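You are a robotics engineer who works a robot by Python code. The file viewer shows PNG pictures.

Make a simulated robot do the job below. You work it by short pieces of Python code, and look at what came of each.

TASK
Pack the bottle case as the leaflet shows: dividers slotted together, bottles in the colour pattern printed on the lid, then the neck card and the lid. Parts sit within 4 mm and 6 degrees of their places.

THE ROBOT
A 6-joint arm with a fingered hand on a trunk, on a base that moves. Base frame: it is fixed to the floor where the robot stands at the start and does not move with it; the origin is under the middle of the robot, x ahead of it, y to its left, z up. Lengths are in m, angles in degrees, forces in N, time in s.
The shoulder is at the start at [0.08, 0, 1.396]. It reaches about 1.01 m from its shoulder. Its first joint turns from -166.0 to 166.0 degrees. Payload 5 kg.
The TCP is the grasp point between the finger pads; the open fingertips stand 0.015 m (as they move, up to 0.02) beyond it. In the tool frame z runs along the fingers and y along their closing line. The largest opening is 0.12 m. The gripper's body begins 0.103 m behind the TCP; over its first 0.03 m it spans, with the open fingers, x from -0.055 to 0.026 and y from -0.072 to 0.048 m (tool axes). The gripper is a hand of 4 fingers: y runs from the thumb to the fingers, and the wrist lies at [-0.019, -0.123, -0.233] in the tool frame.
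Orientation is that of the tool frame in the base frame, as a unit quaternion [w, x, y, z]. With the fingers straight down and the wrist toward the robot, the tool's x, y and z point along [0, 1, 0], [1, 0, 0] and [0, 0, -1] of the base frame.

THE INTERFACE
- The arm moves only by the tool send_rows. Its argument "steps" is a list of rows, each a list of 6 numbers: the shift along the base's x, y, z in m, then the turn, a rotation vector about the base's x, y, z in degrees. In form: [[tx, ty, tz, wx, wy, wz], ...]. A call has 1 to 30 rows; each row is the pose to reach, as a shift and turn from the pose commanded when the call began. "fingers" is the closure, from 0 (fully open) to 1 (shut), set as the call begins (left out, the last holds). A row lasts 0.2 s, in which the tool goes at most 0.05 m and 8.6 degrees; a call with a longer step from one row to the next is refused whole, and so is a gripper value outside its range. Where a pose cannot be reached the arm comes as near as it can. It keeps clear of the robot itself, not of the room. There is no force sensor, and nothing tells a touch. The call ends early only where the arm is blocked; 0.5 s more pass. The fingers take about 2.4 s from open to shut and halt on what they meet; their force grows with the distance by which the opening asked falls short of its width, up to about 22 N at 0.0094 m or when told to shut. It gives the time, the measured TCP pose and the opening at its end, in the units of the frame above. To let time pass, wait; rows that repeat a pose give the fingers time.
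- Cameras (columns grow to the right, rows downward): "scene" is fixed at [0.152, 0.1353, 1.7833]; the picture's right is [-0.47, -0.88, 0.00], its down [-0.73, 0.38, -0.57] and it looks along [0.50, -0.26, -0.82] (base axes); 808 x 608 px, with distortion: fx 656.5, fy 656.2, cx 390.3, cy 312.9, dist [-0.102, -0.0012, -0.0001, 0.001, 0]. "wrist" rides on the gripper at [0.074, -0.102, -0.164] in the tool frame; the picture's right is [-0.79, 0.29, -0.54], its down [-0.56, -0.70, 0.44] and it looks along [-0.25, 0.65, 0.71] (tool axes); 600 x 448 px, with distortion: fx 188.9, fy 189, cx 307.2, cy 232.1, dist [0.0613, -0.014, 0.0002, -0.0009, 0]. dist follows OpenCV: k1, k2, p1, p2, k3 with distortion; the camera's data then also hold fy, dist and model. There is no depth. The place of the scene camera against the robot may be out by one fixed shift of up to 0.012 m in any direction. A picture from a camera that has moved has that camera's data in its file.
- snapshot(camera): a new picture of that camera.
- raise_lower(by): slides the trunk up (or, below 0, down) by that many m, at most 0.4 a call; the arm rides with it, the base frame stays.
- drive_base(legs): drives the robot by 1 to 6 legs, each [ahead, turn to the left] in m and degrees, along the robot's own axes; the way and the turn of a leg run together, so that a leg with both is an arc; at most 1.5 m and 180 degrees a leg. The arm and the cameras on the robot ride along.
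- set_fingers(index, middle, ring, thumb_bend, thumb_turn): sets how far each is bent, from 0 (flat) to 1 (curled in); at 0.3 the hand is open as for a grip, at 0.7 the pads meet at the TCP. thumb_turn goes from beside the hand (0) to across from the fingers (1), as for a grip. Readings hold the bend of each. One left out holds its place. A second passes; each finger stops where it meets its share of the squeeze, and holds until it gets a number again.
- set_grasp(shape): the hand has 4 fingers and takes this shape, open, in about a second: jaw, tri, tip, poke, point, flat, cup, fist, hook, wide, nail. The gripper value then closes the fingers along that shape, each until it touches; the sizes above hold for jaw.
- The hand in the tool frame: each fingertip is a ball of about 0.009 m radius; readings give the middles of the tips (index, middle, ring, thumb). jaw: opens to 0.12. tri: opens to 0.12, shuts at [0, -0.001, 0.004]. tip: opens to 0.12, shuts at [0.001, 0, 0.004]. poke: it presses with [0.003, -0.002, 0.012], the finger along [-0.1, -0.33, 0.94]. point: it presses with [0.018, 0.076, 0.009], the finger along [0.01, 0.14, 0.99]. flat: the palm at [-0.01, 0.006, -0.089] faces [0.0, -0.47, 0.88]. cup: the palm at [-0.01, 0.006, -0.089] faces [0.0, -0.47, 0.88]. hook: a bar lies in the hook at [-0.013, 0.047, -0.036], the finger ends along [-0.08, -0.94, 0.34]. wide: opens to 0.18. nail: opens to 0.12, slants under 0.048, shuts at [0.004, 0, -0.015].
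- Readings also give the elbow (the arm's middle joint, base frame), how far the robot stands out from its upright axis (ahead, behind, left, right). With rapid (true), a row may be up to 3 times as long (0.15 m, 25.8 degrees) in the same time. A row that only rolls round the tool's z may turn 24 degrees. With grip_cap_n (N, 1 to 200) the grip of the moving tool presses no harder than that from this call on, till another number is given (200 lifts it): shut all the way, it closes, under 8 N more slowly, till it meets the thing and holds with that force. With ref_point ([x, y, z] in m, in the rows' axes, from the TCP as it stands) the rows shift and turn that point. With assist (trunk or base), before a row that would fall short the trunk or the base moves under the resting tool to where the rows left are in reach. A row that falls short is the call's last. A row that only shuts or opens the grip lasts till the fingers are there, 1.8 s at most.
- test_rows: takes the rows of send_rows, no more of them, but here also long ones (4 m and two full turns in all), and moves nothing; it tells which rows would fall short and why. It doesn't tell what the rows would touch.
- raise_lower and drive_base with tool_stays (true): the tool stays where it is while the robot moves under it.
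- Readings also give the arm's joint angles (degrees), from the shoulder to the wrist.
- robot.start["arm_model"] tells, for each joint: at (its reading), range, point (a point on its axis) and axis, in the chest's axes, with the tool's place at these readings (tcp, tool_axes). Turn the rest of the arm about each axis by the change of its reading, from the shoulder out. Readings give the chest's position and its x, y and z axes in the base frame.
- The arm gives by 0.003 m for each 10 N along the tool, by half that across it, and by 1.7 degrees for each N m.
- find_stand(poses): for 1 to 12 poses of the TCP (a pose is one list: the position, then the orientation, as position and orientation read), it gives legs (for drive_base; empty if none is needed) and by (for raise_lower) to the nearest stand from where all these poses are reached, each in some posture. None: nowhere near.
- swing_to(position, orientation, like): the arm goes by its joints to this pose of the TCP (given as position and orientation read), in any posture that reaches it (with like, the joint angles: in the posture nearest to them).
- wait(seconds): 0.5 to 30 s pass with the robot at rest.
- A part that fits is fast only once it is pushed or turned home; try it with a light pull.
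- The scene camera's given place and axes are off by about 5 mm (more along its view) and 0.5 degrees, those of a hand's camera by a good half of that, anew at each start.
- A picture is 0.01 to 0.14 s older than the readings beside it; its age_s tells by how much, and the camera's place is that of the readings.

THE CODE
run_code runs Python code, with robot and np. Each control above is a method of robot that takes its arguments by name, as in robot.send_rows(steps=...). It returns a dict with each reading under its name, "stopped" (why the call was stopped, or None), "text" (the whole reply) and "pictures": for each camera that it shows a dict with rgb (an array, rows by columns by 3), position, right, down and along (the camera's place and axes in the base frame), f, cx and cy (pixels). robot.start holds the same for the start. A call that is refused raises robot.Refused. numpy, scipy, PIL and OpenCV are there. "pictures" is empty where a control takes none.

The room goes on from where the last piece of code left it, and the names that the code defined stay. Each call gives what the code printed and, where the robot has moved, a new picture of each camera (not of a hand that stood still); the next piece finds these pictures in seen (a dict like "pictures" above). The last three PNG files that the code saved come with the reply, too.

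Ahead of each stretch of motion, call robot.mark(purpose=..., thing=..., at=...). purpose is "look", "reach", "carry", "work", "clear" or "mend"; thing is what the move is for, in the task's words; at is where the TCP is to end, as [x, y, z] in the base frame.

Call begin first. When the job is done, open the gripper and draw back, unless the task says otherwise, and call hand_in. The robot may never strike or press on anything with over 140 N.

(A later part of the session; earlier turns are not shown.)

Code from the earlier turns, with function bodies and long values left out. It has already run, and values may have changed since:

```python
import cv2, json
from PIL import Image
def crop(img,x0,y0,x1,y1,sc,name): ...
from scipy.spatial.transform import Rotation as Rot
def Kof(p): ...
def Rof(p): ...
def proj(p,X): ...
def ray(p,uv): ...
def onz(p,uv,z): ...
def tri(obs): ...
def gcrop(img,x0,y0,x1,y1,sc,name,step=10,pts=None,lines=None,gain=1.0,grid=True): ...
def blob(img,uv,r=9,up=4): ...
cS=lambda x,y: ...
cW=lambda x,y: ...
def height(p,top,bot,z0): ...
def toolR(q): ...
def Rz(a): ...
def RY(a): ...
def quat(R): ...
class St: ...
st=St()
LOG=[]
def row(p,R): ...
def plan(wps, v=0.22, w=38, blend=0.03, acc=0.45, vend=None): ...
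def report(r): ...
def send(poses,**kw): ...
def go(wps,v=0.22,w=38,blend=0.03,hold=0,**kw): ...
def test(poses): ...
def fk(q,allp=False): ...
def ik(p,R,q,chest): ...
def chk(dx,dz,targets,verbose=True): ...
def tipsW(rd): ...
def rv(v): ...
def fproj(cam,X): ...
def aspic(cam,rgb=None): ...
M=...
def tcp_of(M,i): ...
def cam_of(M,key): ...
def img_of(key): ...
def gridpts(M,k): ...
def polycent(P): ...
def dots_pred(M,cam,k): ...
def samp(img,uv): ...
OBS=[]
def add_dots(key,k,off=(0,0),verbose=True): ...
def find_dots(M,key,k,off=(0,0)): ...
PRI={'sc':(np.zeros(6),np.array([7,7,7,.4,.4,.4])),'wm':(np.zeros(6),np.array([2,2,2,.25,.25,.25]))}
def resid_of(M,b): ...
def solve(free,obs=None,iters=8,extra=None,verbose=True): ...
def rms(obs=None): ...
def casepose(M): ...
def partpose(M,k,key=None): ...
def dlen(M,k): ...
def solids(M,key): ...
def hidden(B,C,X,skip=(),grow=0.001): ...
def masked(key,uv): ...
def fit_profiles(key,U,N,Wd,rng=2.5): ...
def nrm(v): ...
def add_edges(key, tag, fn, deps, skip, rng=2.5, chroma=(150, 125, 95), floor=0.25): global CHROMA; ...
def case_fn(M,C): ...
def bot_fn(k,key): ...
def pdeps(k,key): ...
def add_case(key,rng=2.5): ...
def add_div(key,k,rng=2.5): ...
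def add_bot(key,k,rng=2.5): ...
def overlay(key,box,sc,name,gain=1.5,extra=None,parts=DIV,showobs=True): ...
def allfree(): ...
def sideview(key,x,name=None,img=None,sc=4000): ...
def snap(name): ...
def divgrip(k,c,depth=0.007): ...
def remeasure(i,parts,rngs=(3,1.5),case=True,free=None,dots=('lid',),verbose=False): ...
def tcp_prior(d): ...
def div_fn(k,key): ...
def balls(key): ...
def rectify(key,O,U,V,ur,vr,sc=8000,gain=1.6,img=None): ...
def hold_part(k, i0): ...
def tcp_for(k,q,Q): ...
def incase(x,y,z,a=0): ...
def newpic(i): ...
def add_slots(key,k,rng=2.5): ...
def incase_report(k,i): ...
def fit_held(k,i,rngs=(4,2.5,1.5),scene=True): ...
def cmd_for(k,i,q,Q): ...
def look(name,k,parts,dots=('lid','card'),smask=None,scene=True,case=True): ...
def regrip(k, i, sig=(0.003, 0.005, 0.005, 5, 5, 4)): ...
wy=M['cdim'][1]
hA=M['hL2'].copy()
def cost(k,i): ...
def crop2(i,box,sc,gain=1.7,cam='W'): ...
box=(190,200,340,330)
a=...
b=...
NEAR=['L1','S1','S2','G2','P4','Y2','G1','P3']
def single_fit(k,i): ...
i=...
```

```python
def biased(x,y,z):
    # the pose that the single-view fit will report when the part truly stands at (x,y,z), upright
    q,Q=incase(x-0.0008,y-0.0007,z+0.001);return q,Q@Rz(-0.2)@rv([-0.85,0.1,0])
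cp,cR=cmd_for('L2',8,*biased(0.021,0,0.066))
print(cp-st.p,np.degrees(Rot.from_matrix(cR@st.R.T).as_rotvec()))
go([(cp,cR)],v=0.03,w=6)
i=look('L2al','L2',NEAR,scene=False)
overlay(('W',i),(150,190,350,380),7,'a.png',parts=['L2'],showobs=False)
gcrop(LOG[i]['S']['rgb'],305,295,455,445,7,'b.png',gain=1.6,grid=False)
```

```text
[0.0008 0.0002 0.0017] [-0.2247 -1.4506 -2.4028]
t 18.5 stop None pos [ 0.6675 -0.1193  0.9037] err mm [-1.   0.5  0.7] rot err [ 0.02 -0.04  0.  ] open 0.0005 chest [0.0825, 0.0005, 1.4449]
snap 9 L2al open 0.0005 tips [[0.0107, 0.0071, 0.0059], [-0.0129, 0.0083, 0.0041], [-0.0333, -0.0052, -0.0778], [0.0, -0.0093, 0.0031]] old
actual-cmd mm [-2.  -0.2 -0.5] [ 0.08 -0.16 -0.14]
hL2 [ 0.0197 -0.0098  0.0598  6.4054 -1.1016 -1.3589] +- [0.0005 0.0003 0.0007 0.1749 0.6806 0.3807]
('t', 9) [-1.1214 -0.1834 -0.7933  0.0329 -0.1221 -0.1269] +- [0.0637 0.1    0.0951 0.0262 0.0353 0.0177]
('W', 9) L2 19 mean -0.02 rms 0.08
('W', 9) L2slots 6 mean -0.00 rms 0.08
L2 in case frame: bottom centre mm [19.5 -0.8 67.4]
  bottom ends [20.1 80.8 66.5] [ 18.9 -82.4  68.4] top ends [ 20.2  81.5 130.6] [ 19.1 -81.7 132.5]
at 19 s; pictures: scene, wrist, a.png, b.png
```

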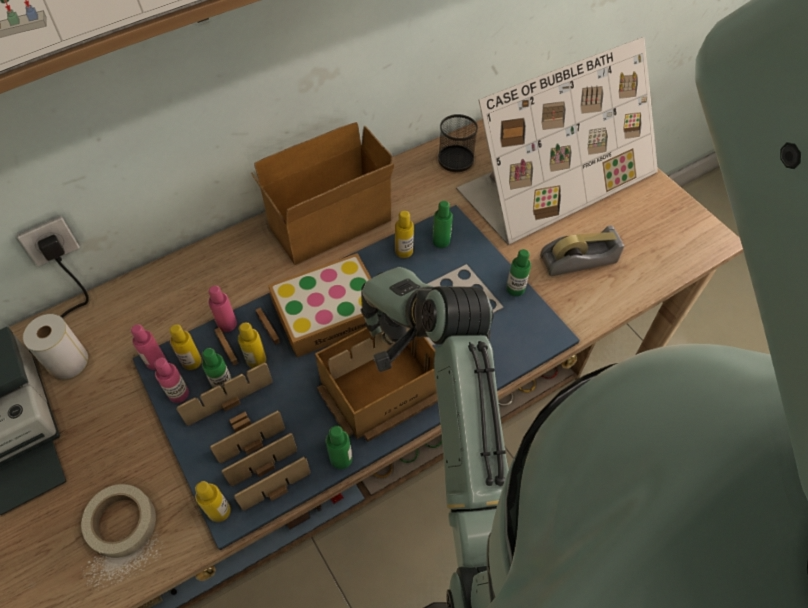

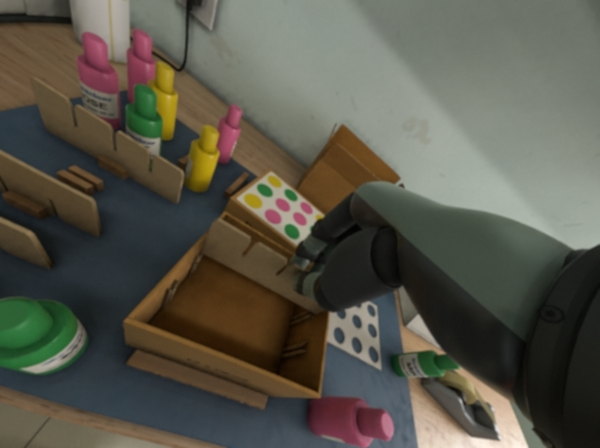

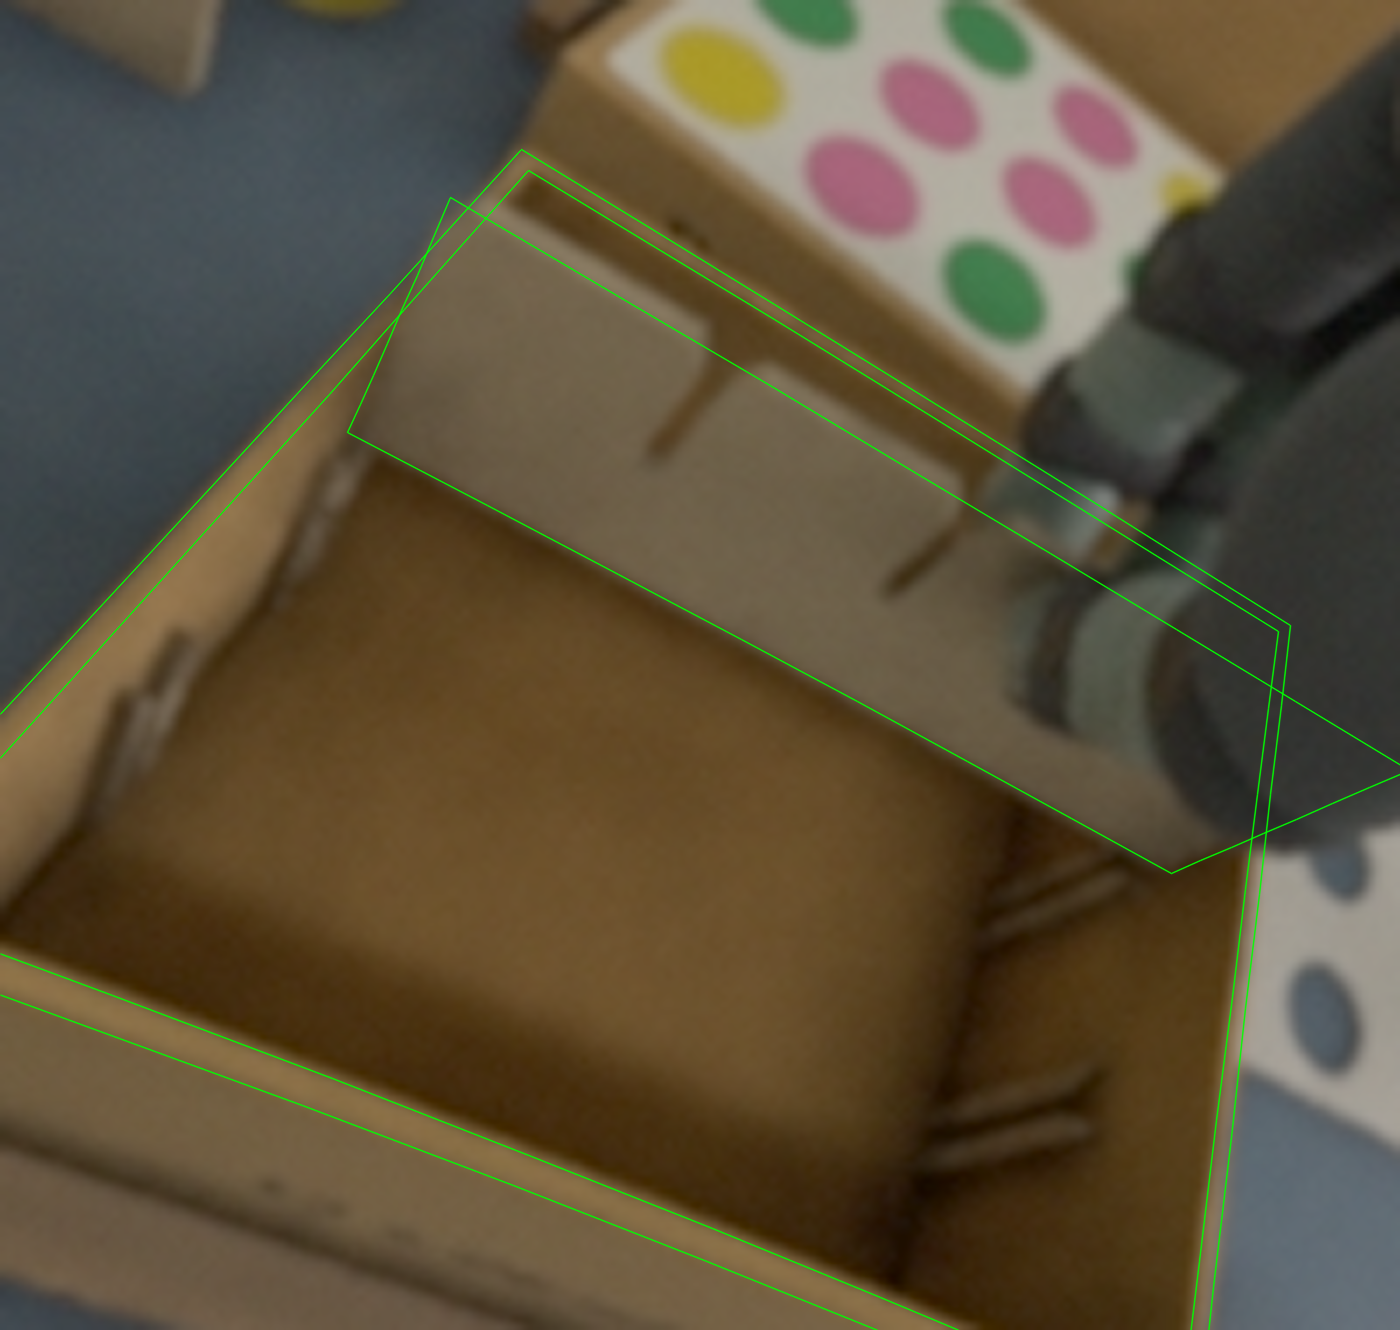

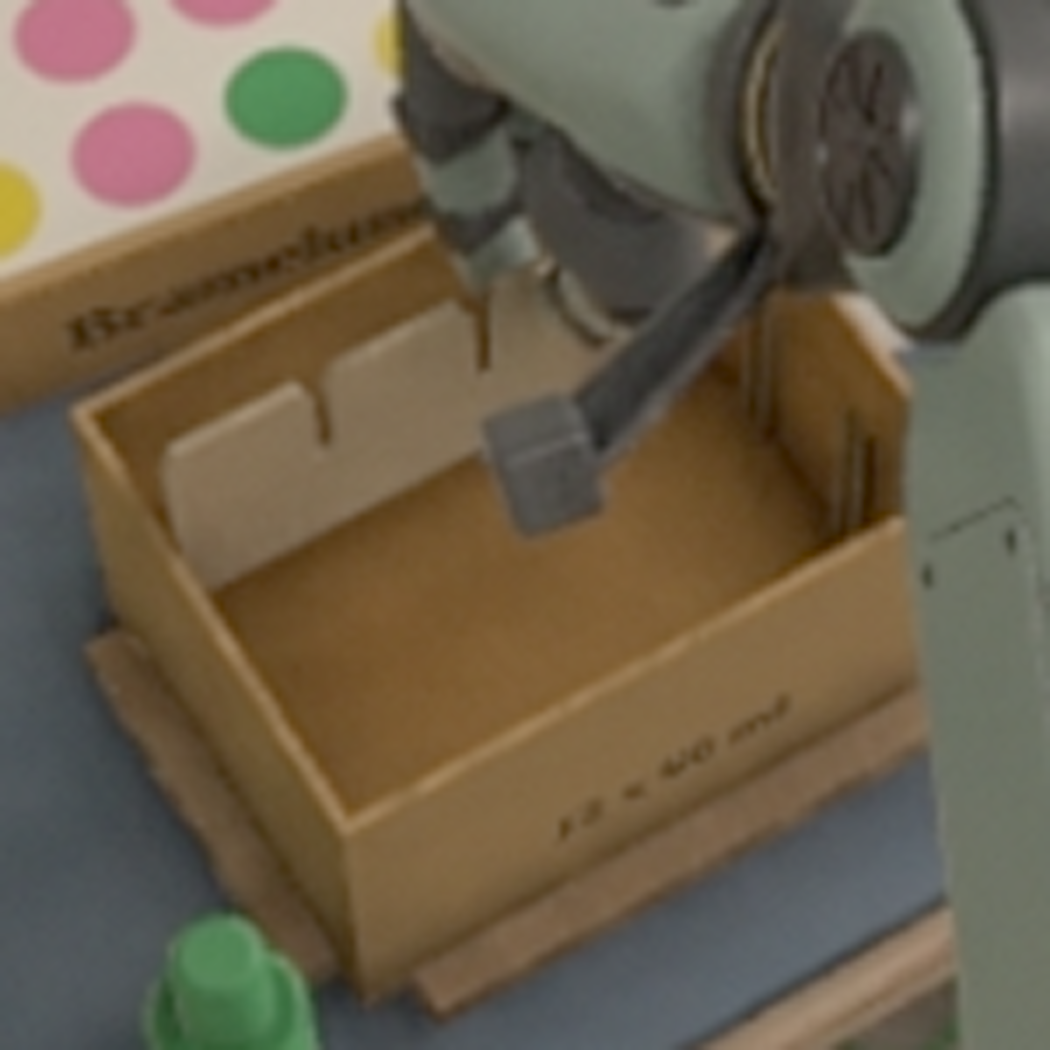

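```python
go([(st.p+[0.0007,0,-0.010],st.R)],v=0.015)
regrip('L2',10)
i=look('L2try','L2',NEAR,scene=False)
overlay(('W',i),(150,190,350,380),7,'a.png',parts=['L2'],showobs=False)
```

```text
t 19.6 stop None pos [ 0.6673 -0.1198  0.8916] err mm [-1.9 -0.  -1.4] rot err [ 0.02 -0.04  0.  ] open 0.0004 chest [0.0825, 0.0005, 1.4449]
snap 10 L2try open 0.0004 tips [[0.0107, 0.0071, 0.0059], [-0.0129, 0.0083, 0.0041], [-0.0333, -0.0052, -0.0778], [0.0, -0.0093, 0.0031]] old
actual-cmd mm [-1.4 -0.6 -0.7] [ 0.08 -0.23 -0.15]
hL2 [ 0.0201 -0.0108  0.0593  6.9422 -0.565  -1.9524] +- [0.0011 0.0006 0.0016 0.4786 1.281  0.7546]
('t', 10) [ 0.0187  0.0848  0.3451  0.0424 -0.2033 -0.1238] +- [0.0591 0.1026 0.087  0.0254 0.0343 0.018 ]
('W', 10) L2 18 mean -0.01 rms 0.05
('W', 10) L2slots 6 mean 0.01 rms 0.01
L2 in case frame: bottom centre mm [19.8 -0.9 57.7]
  bottom ends [19.5 80.7 57.5] [ 20.1 -82.6  57.9] top ends [ 20.1  80.9 121.6] [ 20.7 -82.4 122. ]
at 20 s; pictures: scene, wrist, a.png
```

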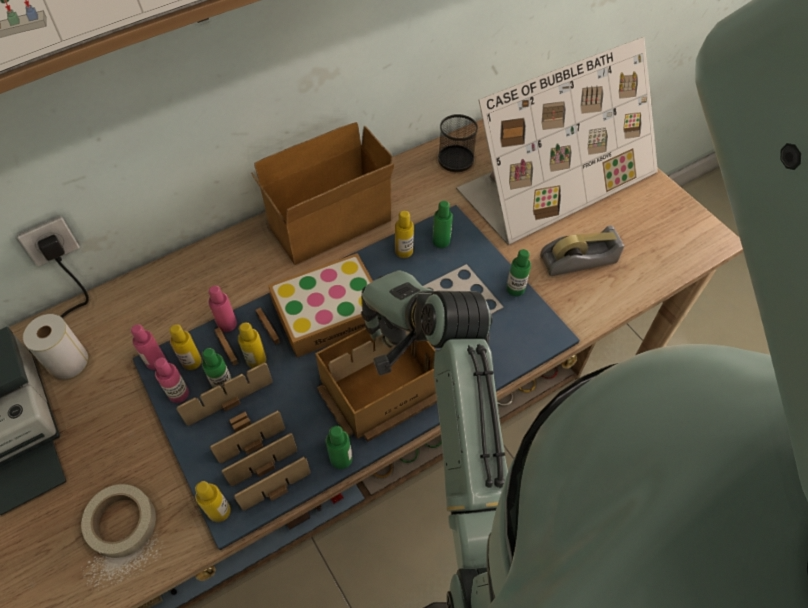

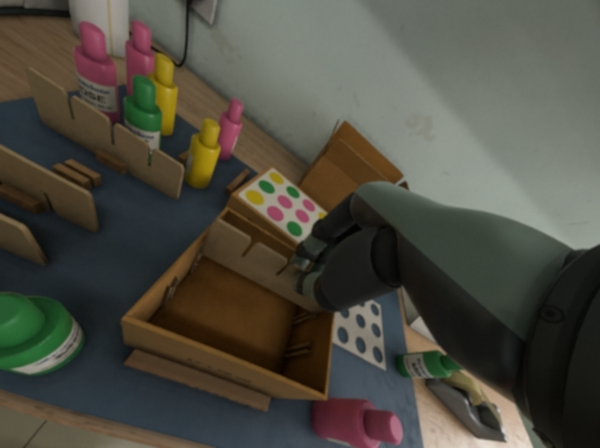

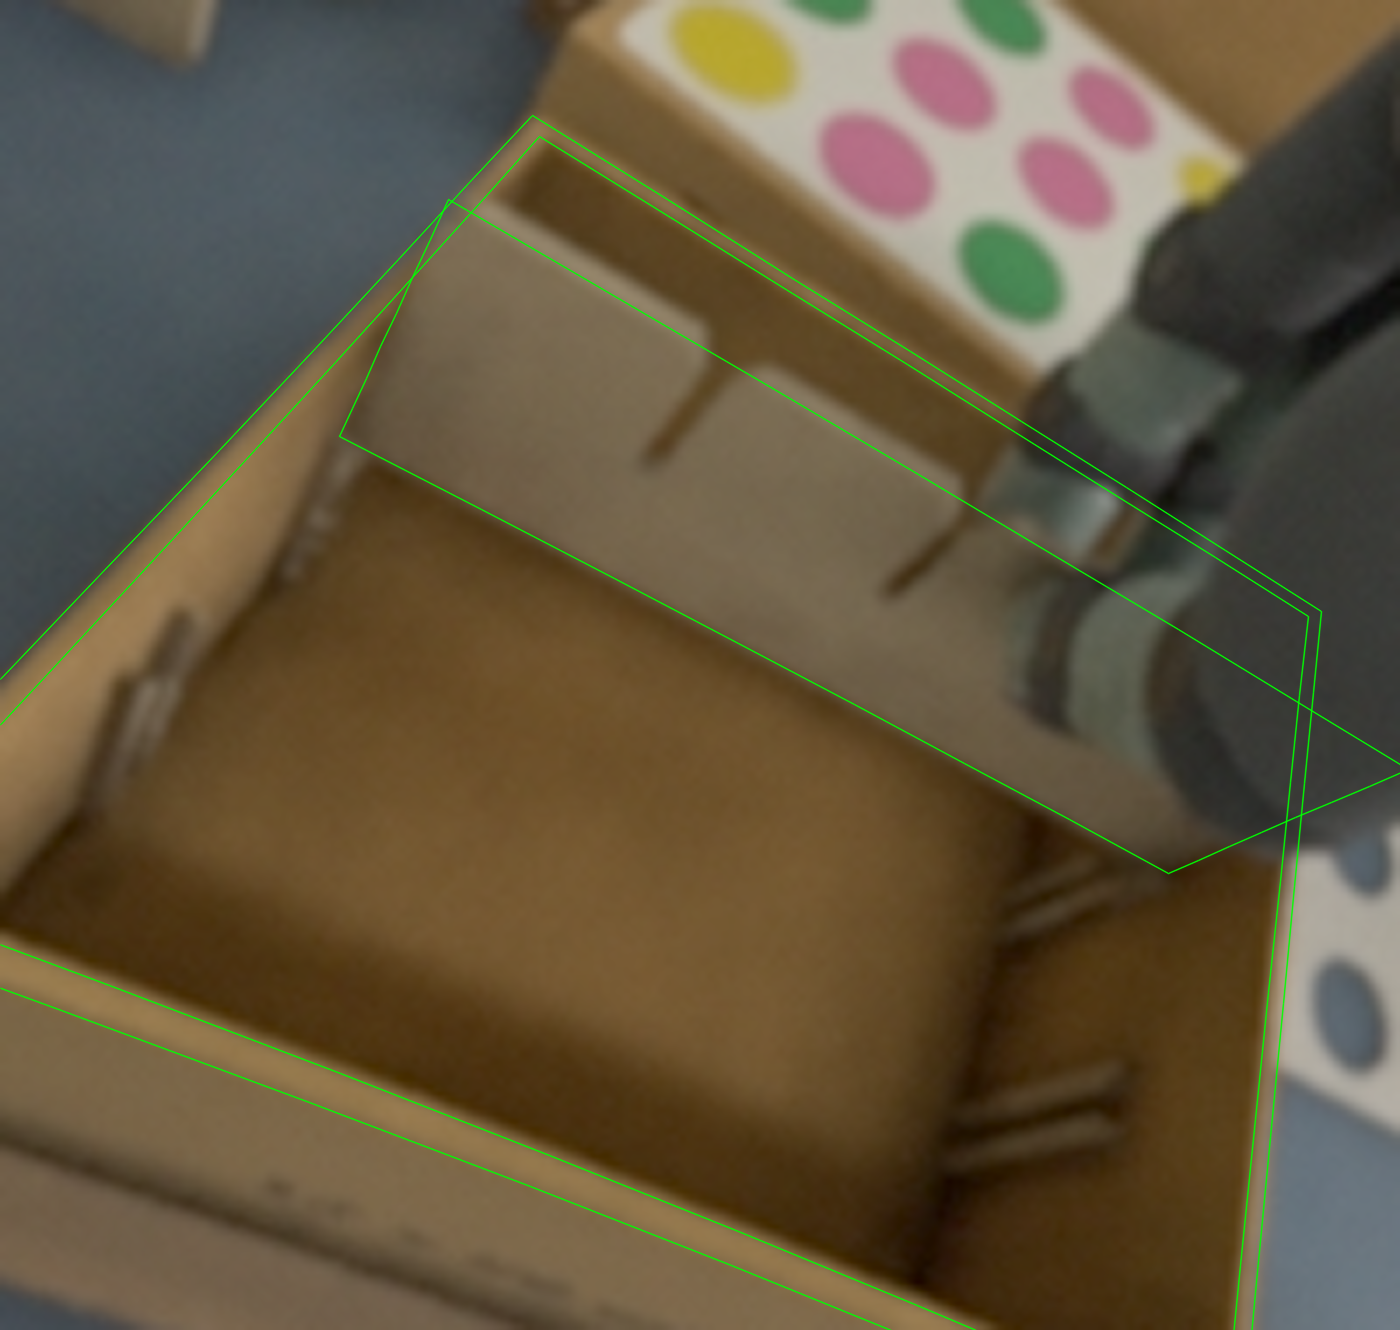

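```python
go([(st.p+[0.0003,0,-0.010],st.R)],v=0.015)
regrip('L2',11)
i=look('L2try2','L2',NEAR,scene=False)
overlay(('W',i),(150,190,350,380),7,'a.png',parts=['L2'],showobs=False)
```

```text
t 20.7 stop None pos [ 0.6695 -0.1205  0.8817] err mm [-0.  -0.7 -1.3] rot err [ 0.02 -0.04  0.  ] open 0.0004 chest [0.0825, 0.0005, 1.4449]
snap 11 L2try2 open 0.0004 tips [[0.0107, 0.0071, 0.0059], [-0.0129, 0.0083, 0.0041], [-0.0333, -0.0052, -0.0778], [0.0, -0.0093, 0.0031]] old
actual-cmd mm [-1.2 -0.7 -0.8] [ 0.08 -0.22 -0.16]
hL2 [ 0.0205 -0.0113  0.0587  7.2641 -0.2361 -2.0867] +- [0.0011 0.0006 0.0016 0.4877 1.2757 0.7616]
('t', 11) [-0.7841 -0.2713  0.4583  0.0252 -0.1601 -0.0988] +- [0.056  0.096  0.086  0.0242 0.0344 0.0183]
('W', 11) L2 18 mean -0.00 rms 0.05
('W', 11) L2slots 6 mean -0.02 rms 0.05
L2 in case frame: bottom centre mm [19.7 -0.6 48. ]
  bottom ends [19.2 81.  48.3] [ 20.2 -82.3  47.8] top ends [ 20.2  80.8 112.4] [ 21.2 -82.4 111.9]
at 21 s; pictures: scene, wrist, a.png
```

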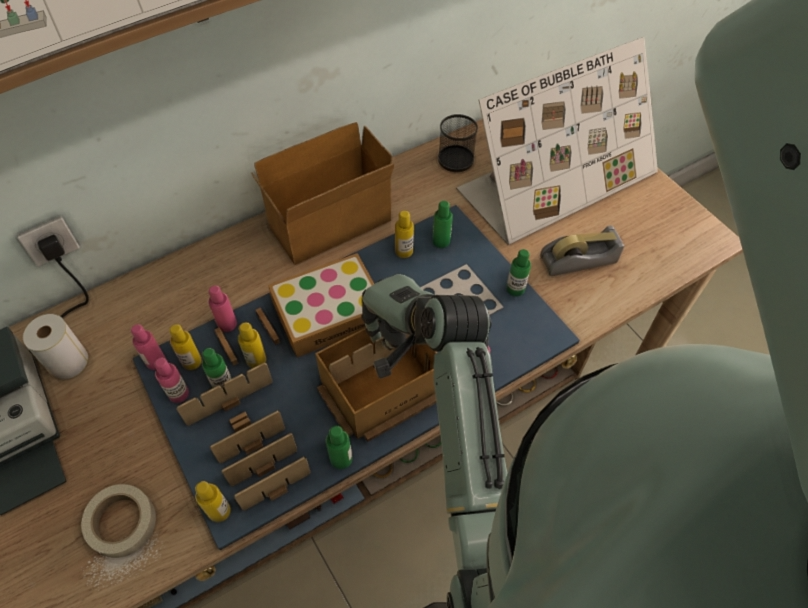

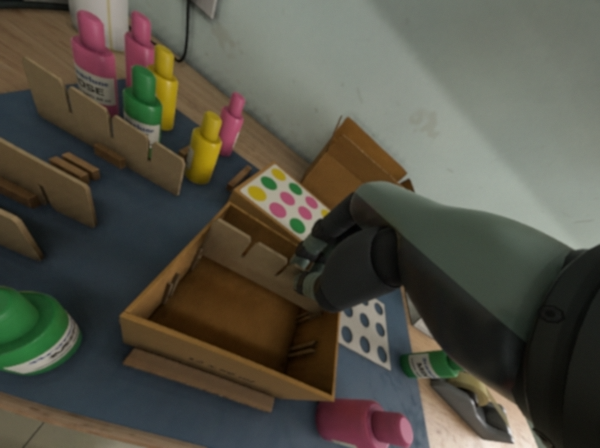

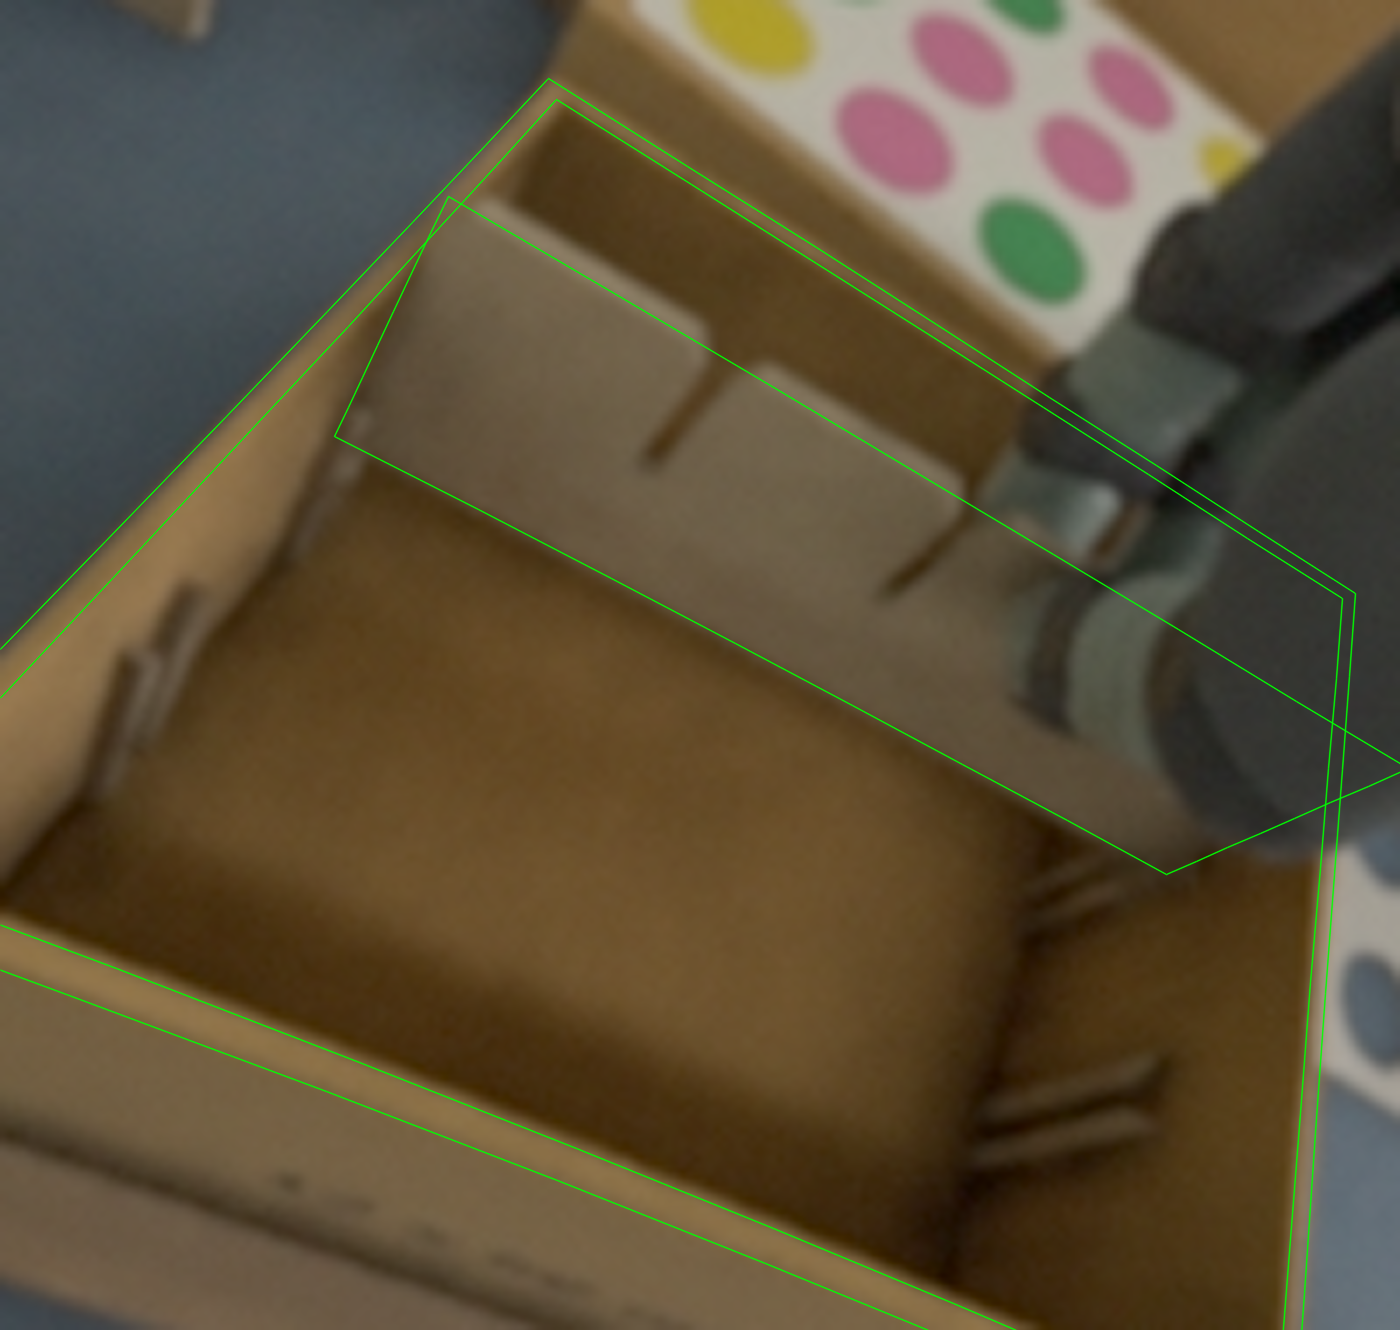

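```python
robot.mark(purpose="carry",thing="long divider",at=list(st.p+[0,0,-0.044]))
go([(st.p+[0.0,0.0004,-0.044],st.R)],v=0.03)
regrip('L2',12)
i=look('L2down','L2',NEAR,scene=False)
overlay(('W',i),(130,170,370,400),6,'a.png',parts=['L2'],showobs=False)
gcrop(LOG[i]['S']['rgb'],305,295,455,445,7,'b.png',gain=1.6,grid=False)
```

```text
t 22.7 stop None pos [ 0.67   -0.1203  0.8411] err mm [ 0.5 -0.9  2.1] rot err [-0.21 -0.61 -0.18] open 0.0003 chest [0.0815, 0.0005, 1.4451]
snap 12 L2down open 0.0003 tips [[0.0122, 0.0071, 0.005], [-0.0129, 0.0083, 0.0041], [-0.0333, -0.0052, -0.0778], [0.0003, -0.0079, 0.0026]] old
actual-cmd mm [ 0.3 -0.4  2.8] [-0.01 -0.69 -0.12]
hL2 [ 0.0207 -0.0116  0.0573  7.4441 -0.0993 -1.7929] +- [0.0013 0.001  0.0018 1.0587 1.5316 1.1561]
('t', 12) [-0.3237  0.5576  0.4439  0.0652 -0.0109  0.0579] +- [0.0594 0.079  0.0949 0.0209 0.0401 0.019 ]
('W', 12) L2 9 mean -0.00 rms 0.02
('W', 12) L2slots 6 mean -0.01 rms 0.04
L2 in case frame: bottom centre mm [21.3  0.   8.9]
  bottom ends [21.2 81.7  9.2] [ 21.5 -81.6   8.6] top ends [21.8 81.5 73.3] [ 22.2 -81.8  72.8]
at 23 s; pictures: scene, wrist, a.png, b.png
```

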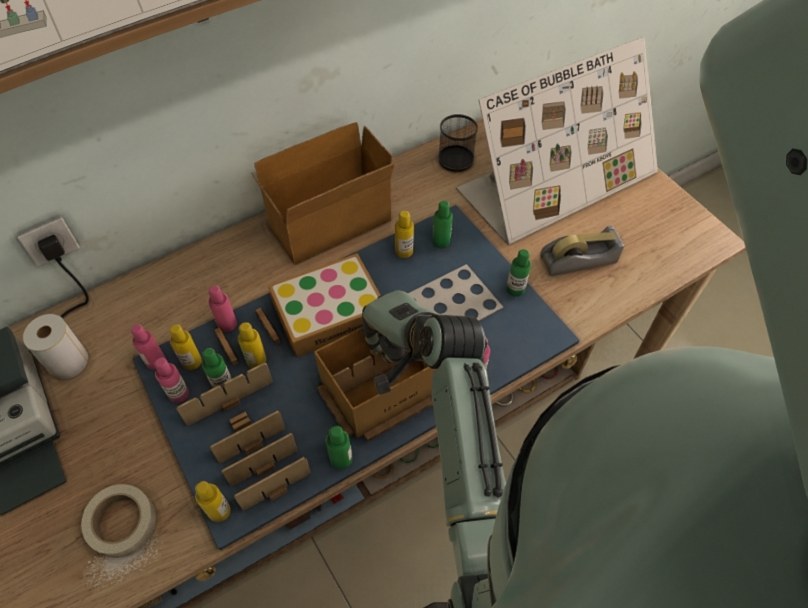

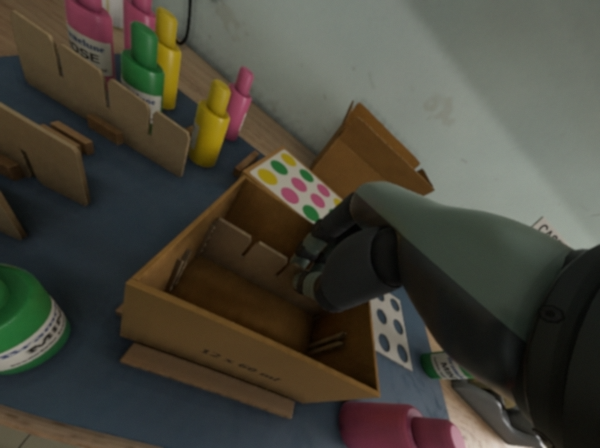

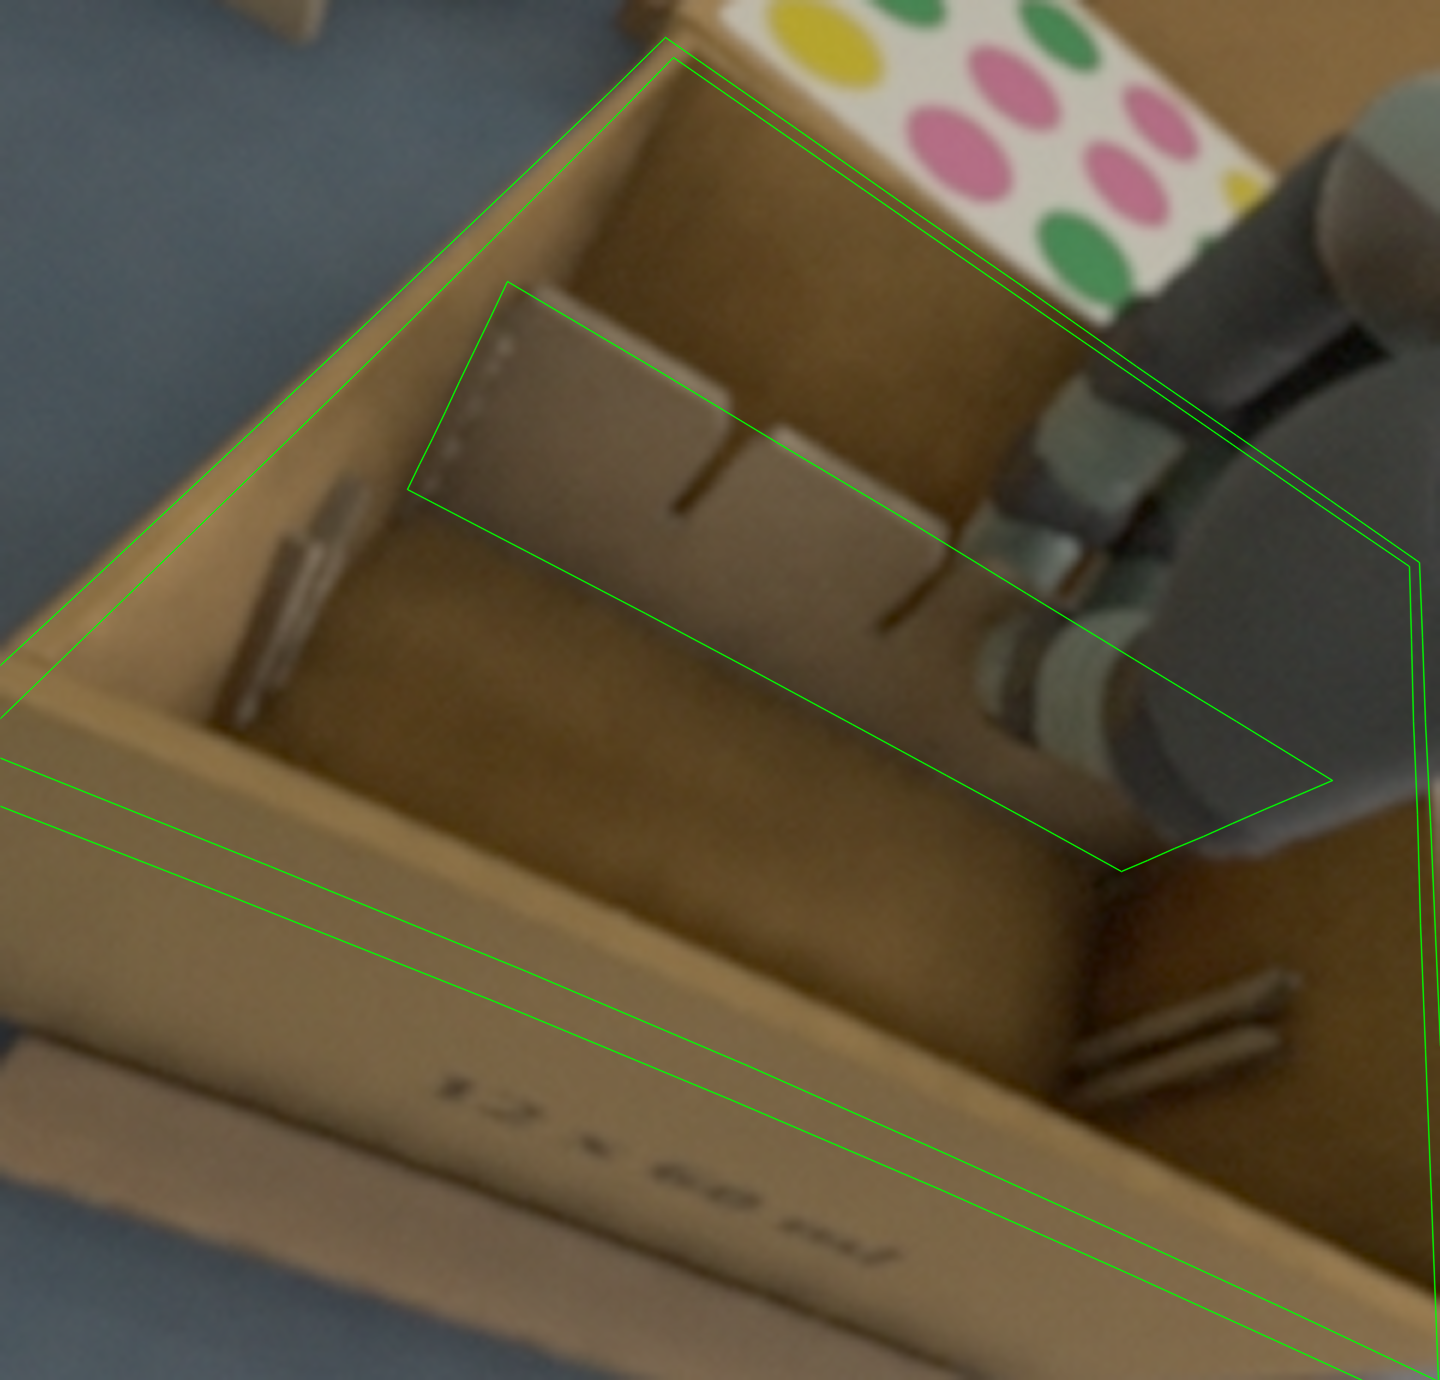

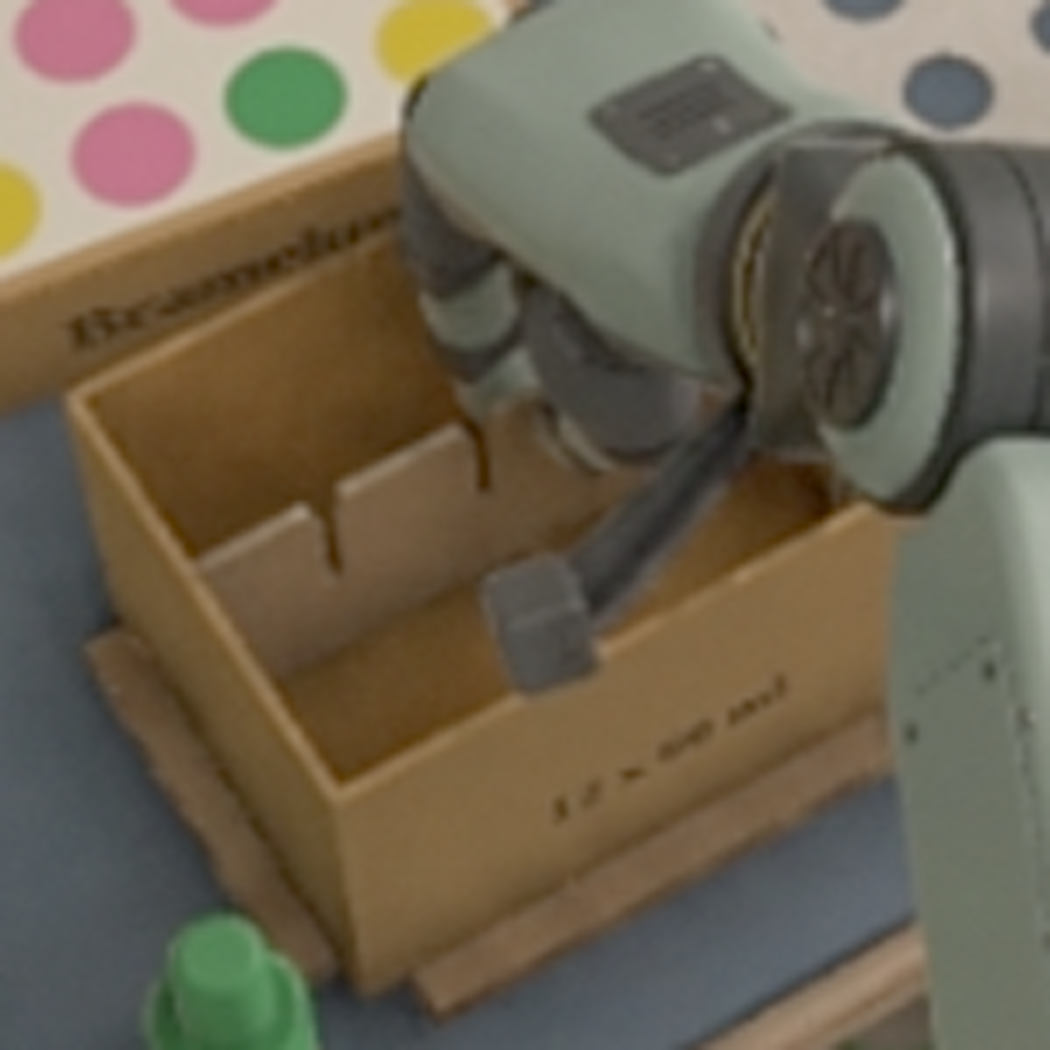

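```python
def casepose(M):
    v=M['case'];e=M.get('cx',np.zeros(6))
    return np.array([v[0],v[1],M['zm'][0]])+Rz(v[2])@e[:3]*1e-3,Rz(v[2])@rv(e[3:])
# manual rim corners: scene and wrist
gcrop(LOG[12]['W']['rgb'],100,150,400,420,5,'a.png',gain=1.7)
gcrop(LOG[12]['S']['rgb'],305,320,455,445,8,'b.png',gain=1.6)
```

```text
at 23 s; pictures: a.png, b.png
```

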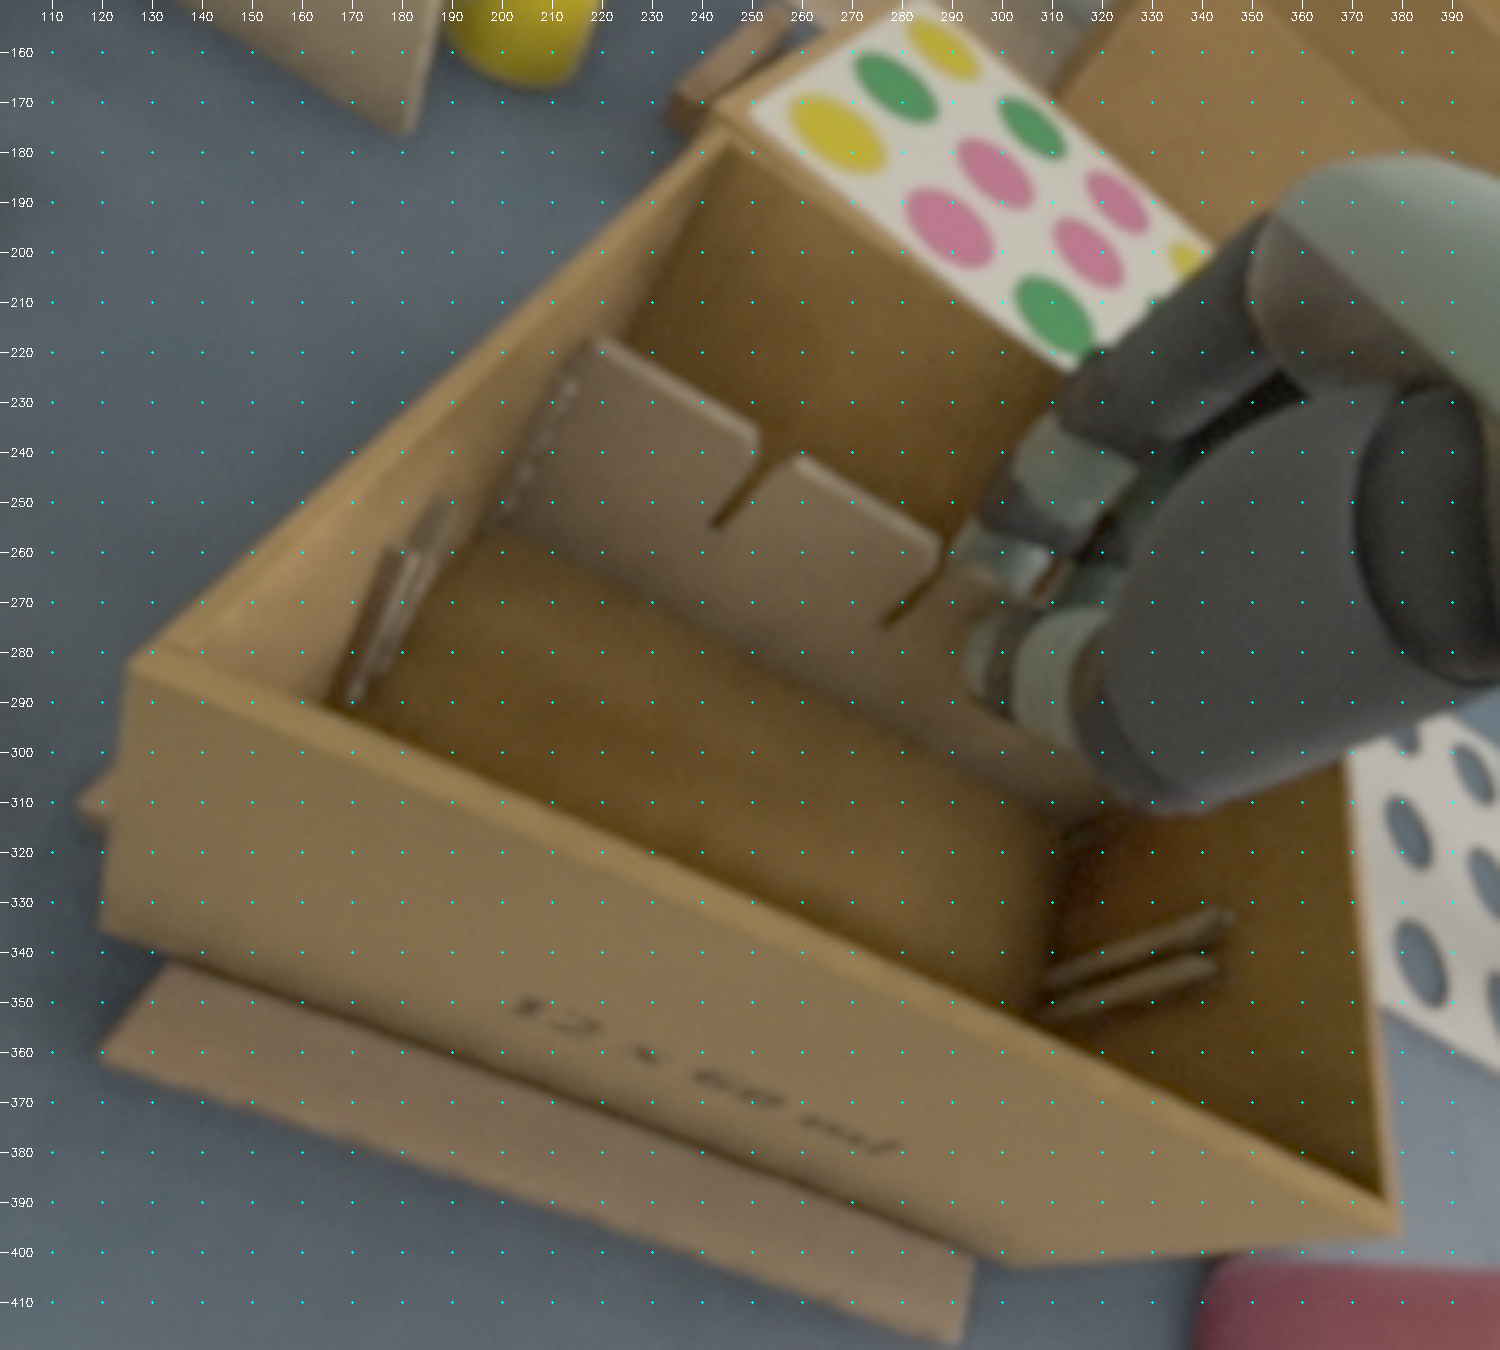

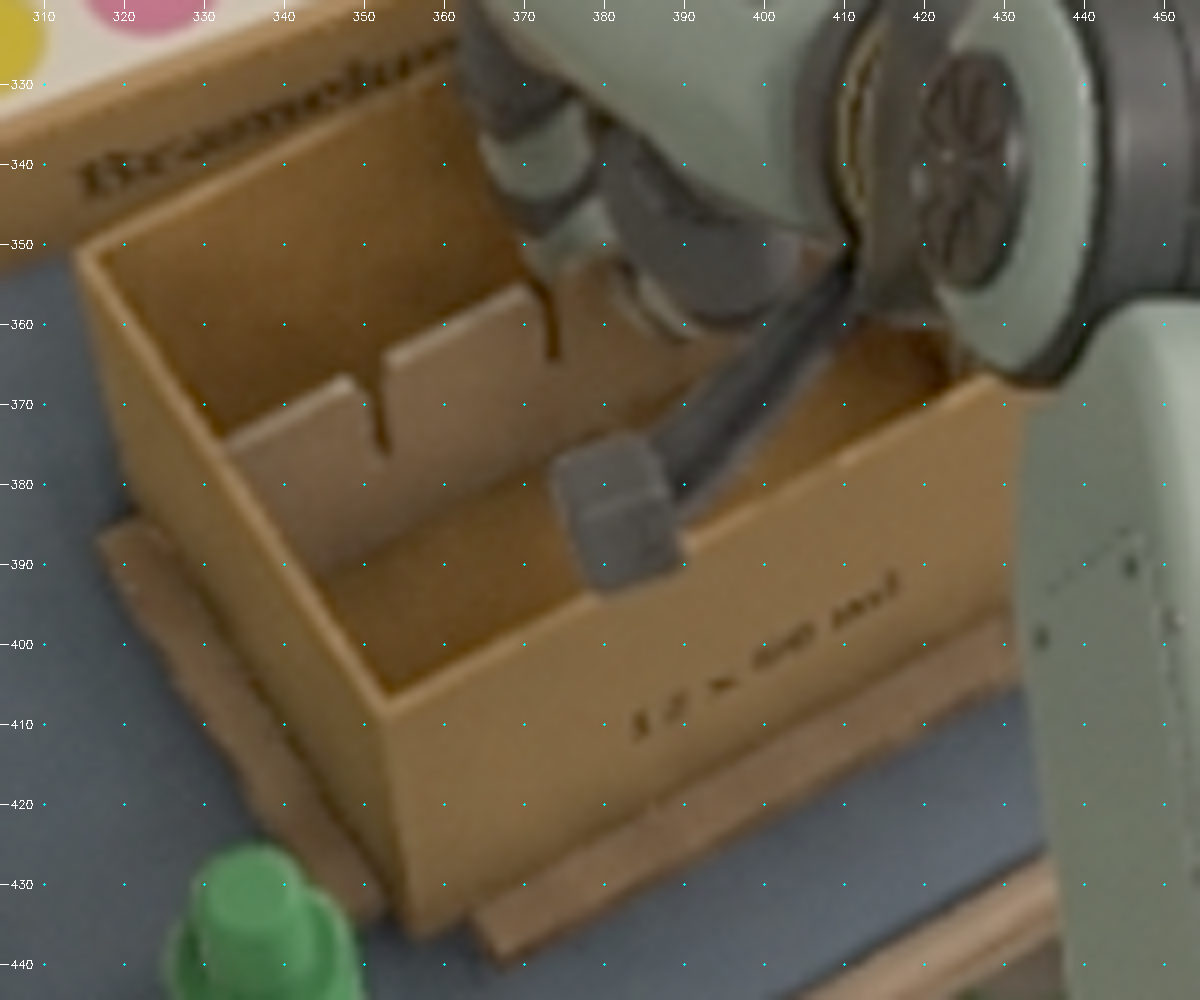

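```python
def case_pts(M,loc):
    p,R=casepose(M);wx,wy,H,t=M['cdim'];return np.array([[a*(wx/2-e*t),b*(wy/2-e*t),c*H] for a,b,c,e in loc])@R.T+p
def addpts(key,tag,fn,uv,deps,sig=0.7):
    OBS[:]=[b for b in OBS if not (b['key']==key and b['tag']==tag)]
    OBS.append(dict(key=key,tag=tag,fn=lambda M,cam:fproj(cam,fn(M)),uv=np.array(uv,float),n=None,sig=sig,deps=deps))
OBS[:]=[b for b in OBS if not (b['key']==('W',12) and b['tag']=='case')]
solve([('t',12)],iters=3)
M['cx']=np.zeros(6);PRI['cx']=(np.zeros(6),np.array([5,5,5,5,5,5.]))
addpts(('W',12),'cpt',lambda M:case_pts(M,[(-1,1,1,0),(-1,-1,1,0),(-1,1,0,0),(-1,-1,0,0),(1,1,1,1)]),[(125.3,281.5),(380,397),(119,335.5),(302,403.5),(246,179)],['cx'])
addpts(('S',12),'cpt',lambda M:case_pts(M,[(-1,1,1,.5),(1,1,1,.5),(-1,1,0,0)]),[(353,407.7),(315.3,351.7),(356.3,436.8)],['cx'],0.5)
solve(['cx'],obs=[b for b in OBS if b['tag']=='cpt'])
for rng in (2,1.5):
    add_edges(('W',12),'cpt2',case_fn,['cx'],('case',),rng,(165,125,78))
    solve(['cx'],obs=[b for b in OBS if b['tag'] in('cpt','cpt2')])
rms([b for b in OBS if b['tag'] in('cpt','cpt2')])
p,R=casepose(M);print('bottom corners z over mat',(case_pts(M,[(1,1,0,0),(1,-1,0,0),(-1,1,0,0),(-1,-1,0,0)])[:,2]-M['zm'][0])*1e3)
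incase_report('L2',12)
tp,tR=tcp_of(M,12);print('far rim inner edge in tool',(case_pts(M,[(1,-0.25,1,1)])-tp)@tR)
overlay(('W',12),(100,150,400,420),5,'a.png',parts=['L2'],showobs=False)
```

```text
('t', 12) [-0.3245  0.5711  0.4281  0.0632 -0.0158  0.0536] +- [0.0594 0.0986 0.0967 0.023  0.0408 0.0219]
cx [-0.3678 -0.8547  2.127   0.2013  3.7076 -0.1354] +- [0.306  0.3465 0.4837 0.2677 0.2114 0.1467]
cx [ 0.2111 -0.9583  2.8921 -0.0304  3.204  -0.0079] +- [0.1712 0.1754 0.2333 0.1728 0.1113 0.0731]
cx [ 0.2668 -0.8615  3.0422  0.057   3.1521 -0.0036] +- [0.1671 0.1742 0.2275 0.17   0.1082 0.0725]
('W', 12) cpt 10 mean -0.22 rms 1.33
('S', 12) cpt 6 mean -0.39 rms 0.50
('W', 12) cpt2 37 mean 0.03 rms 0.27
bottom corners z over mat [-0.4134 -0.5837  6.6681  6.4979]
L2 in case frame: bottom centre mm [20.7  0.9  7. ]
  bottom ends [20.5 82.6  7.2] [ 20.9 -80.7   6.8] top ends [17.7 82.4 71.3] [ 18.  -80.9  70.9]
far rim inner edge in tool [[ 0.001   0.0436 -0.0195]]
at 23 s; pictures: a.png
```

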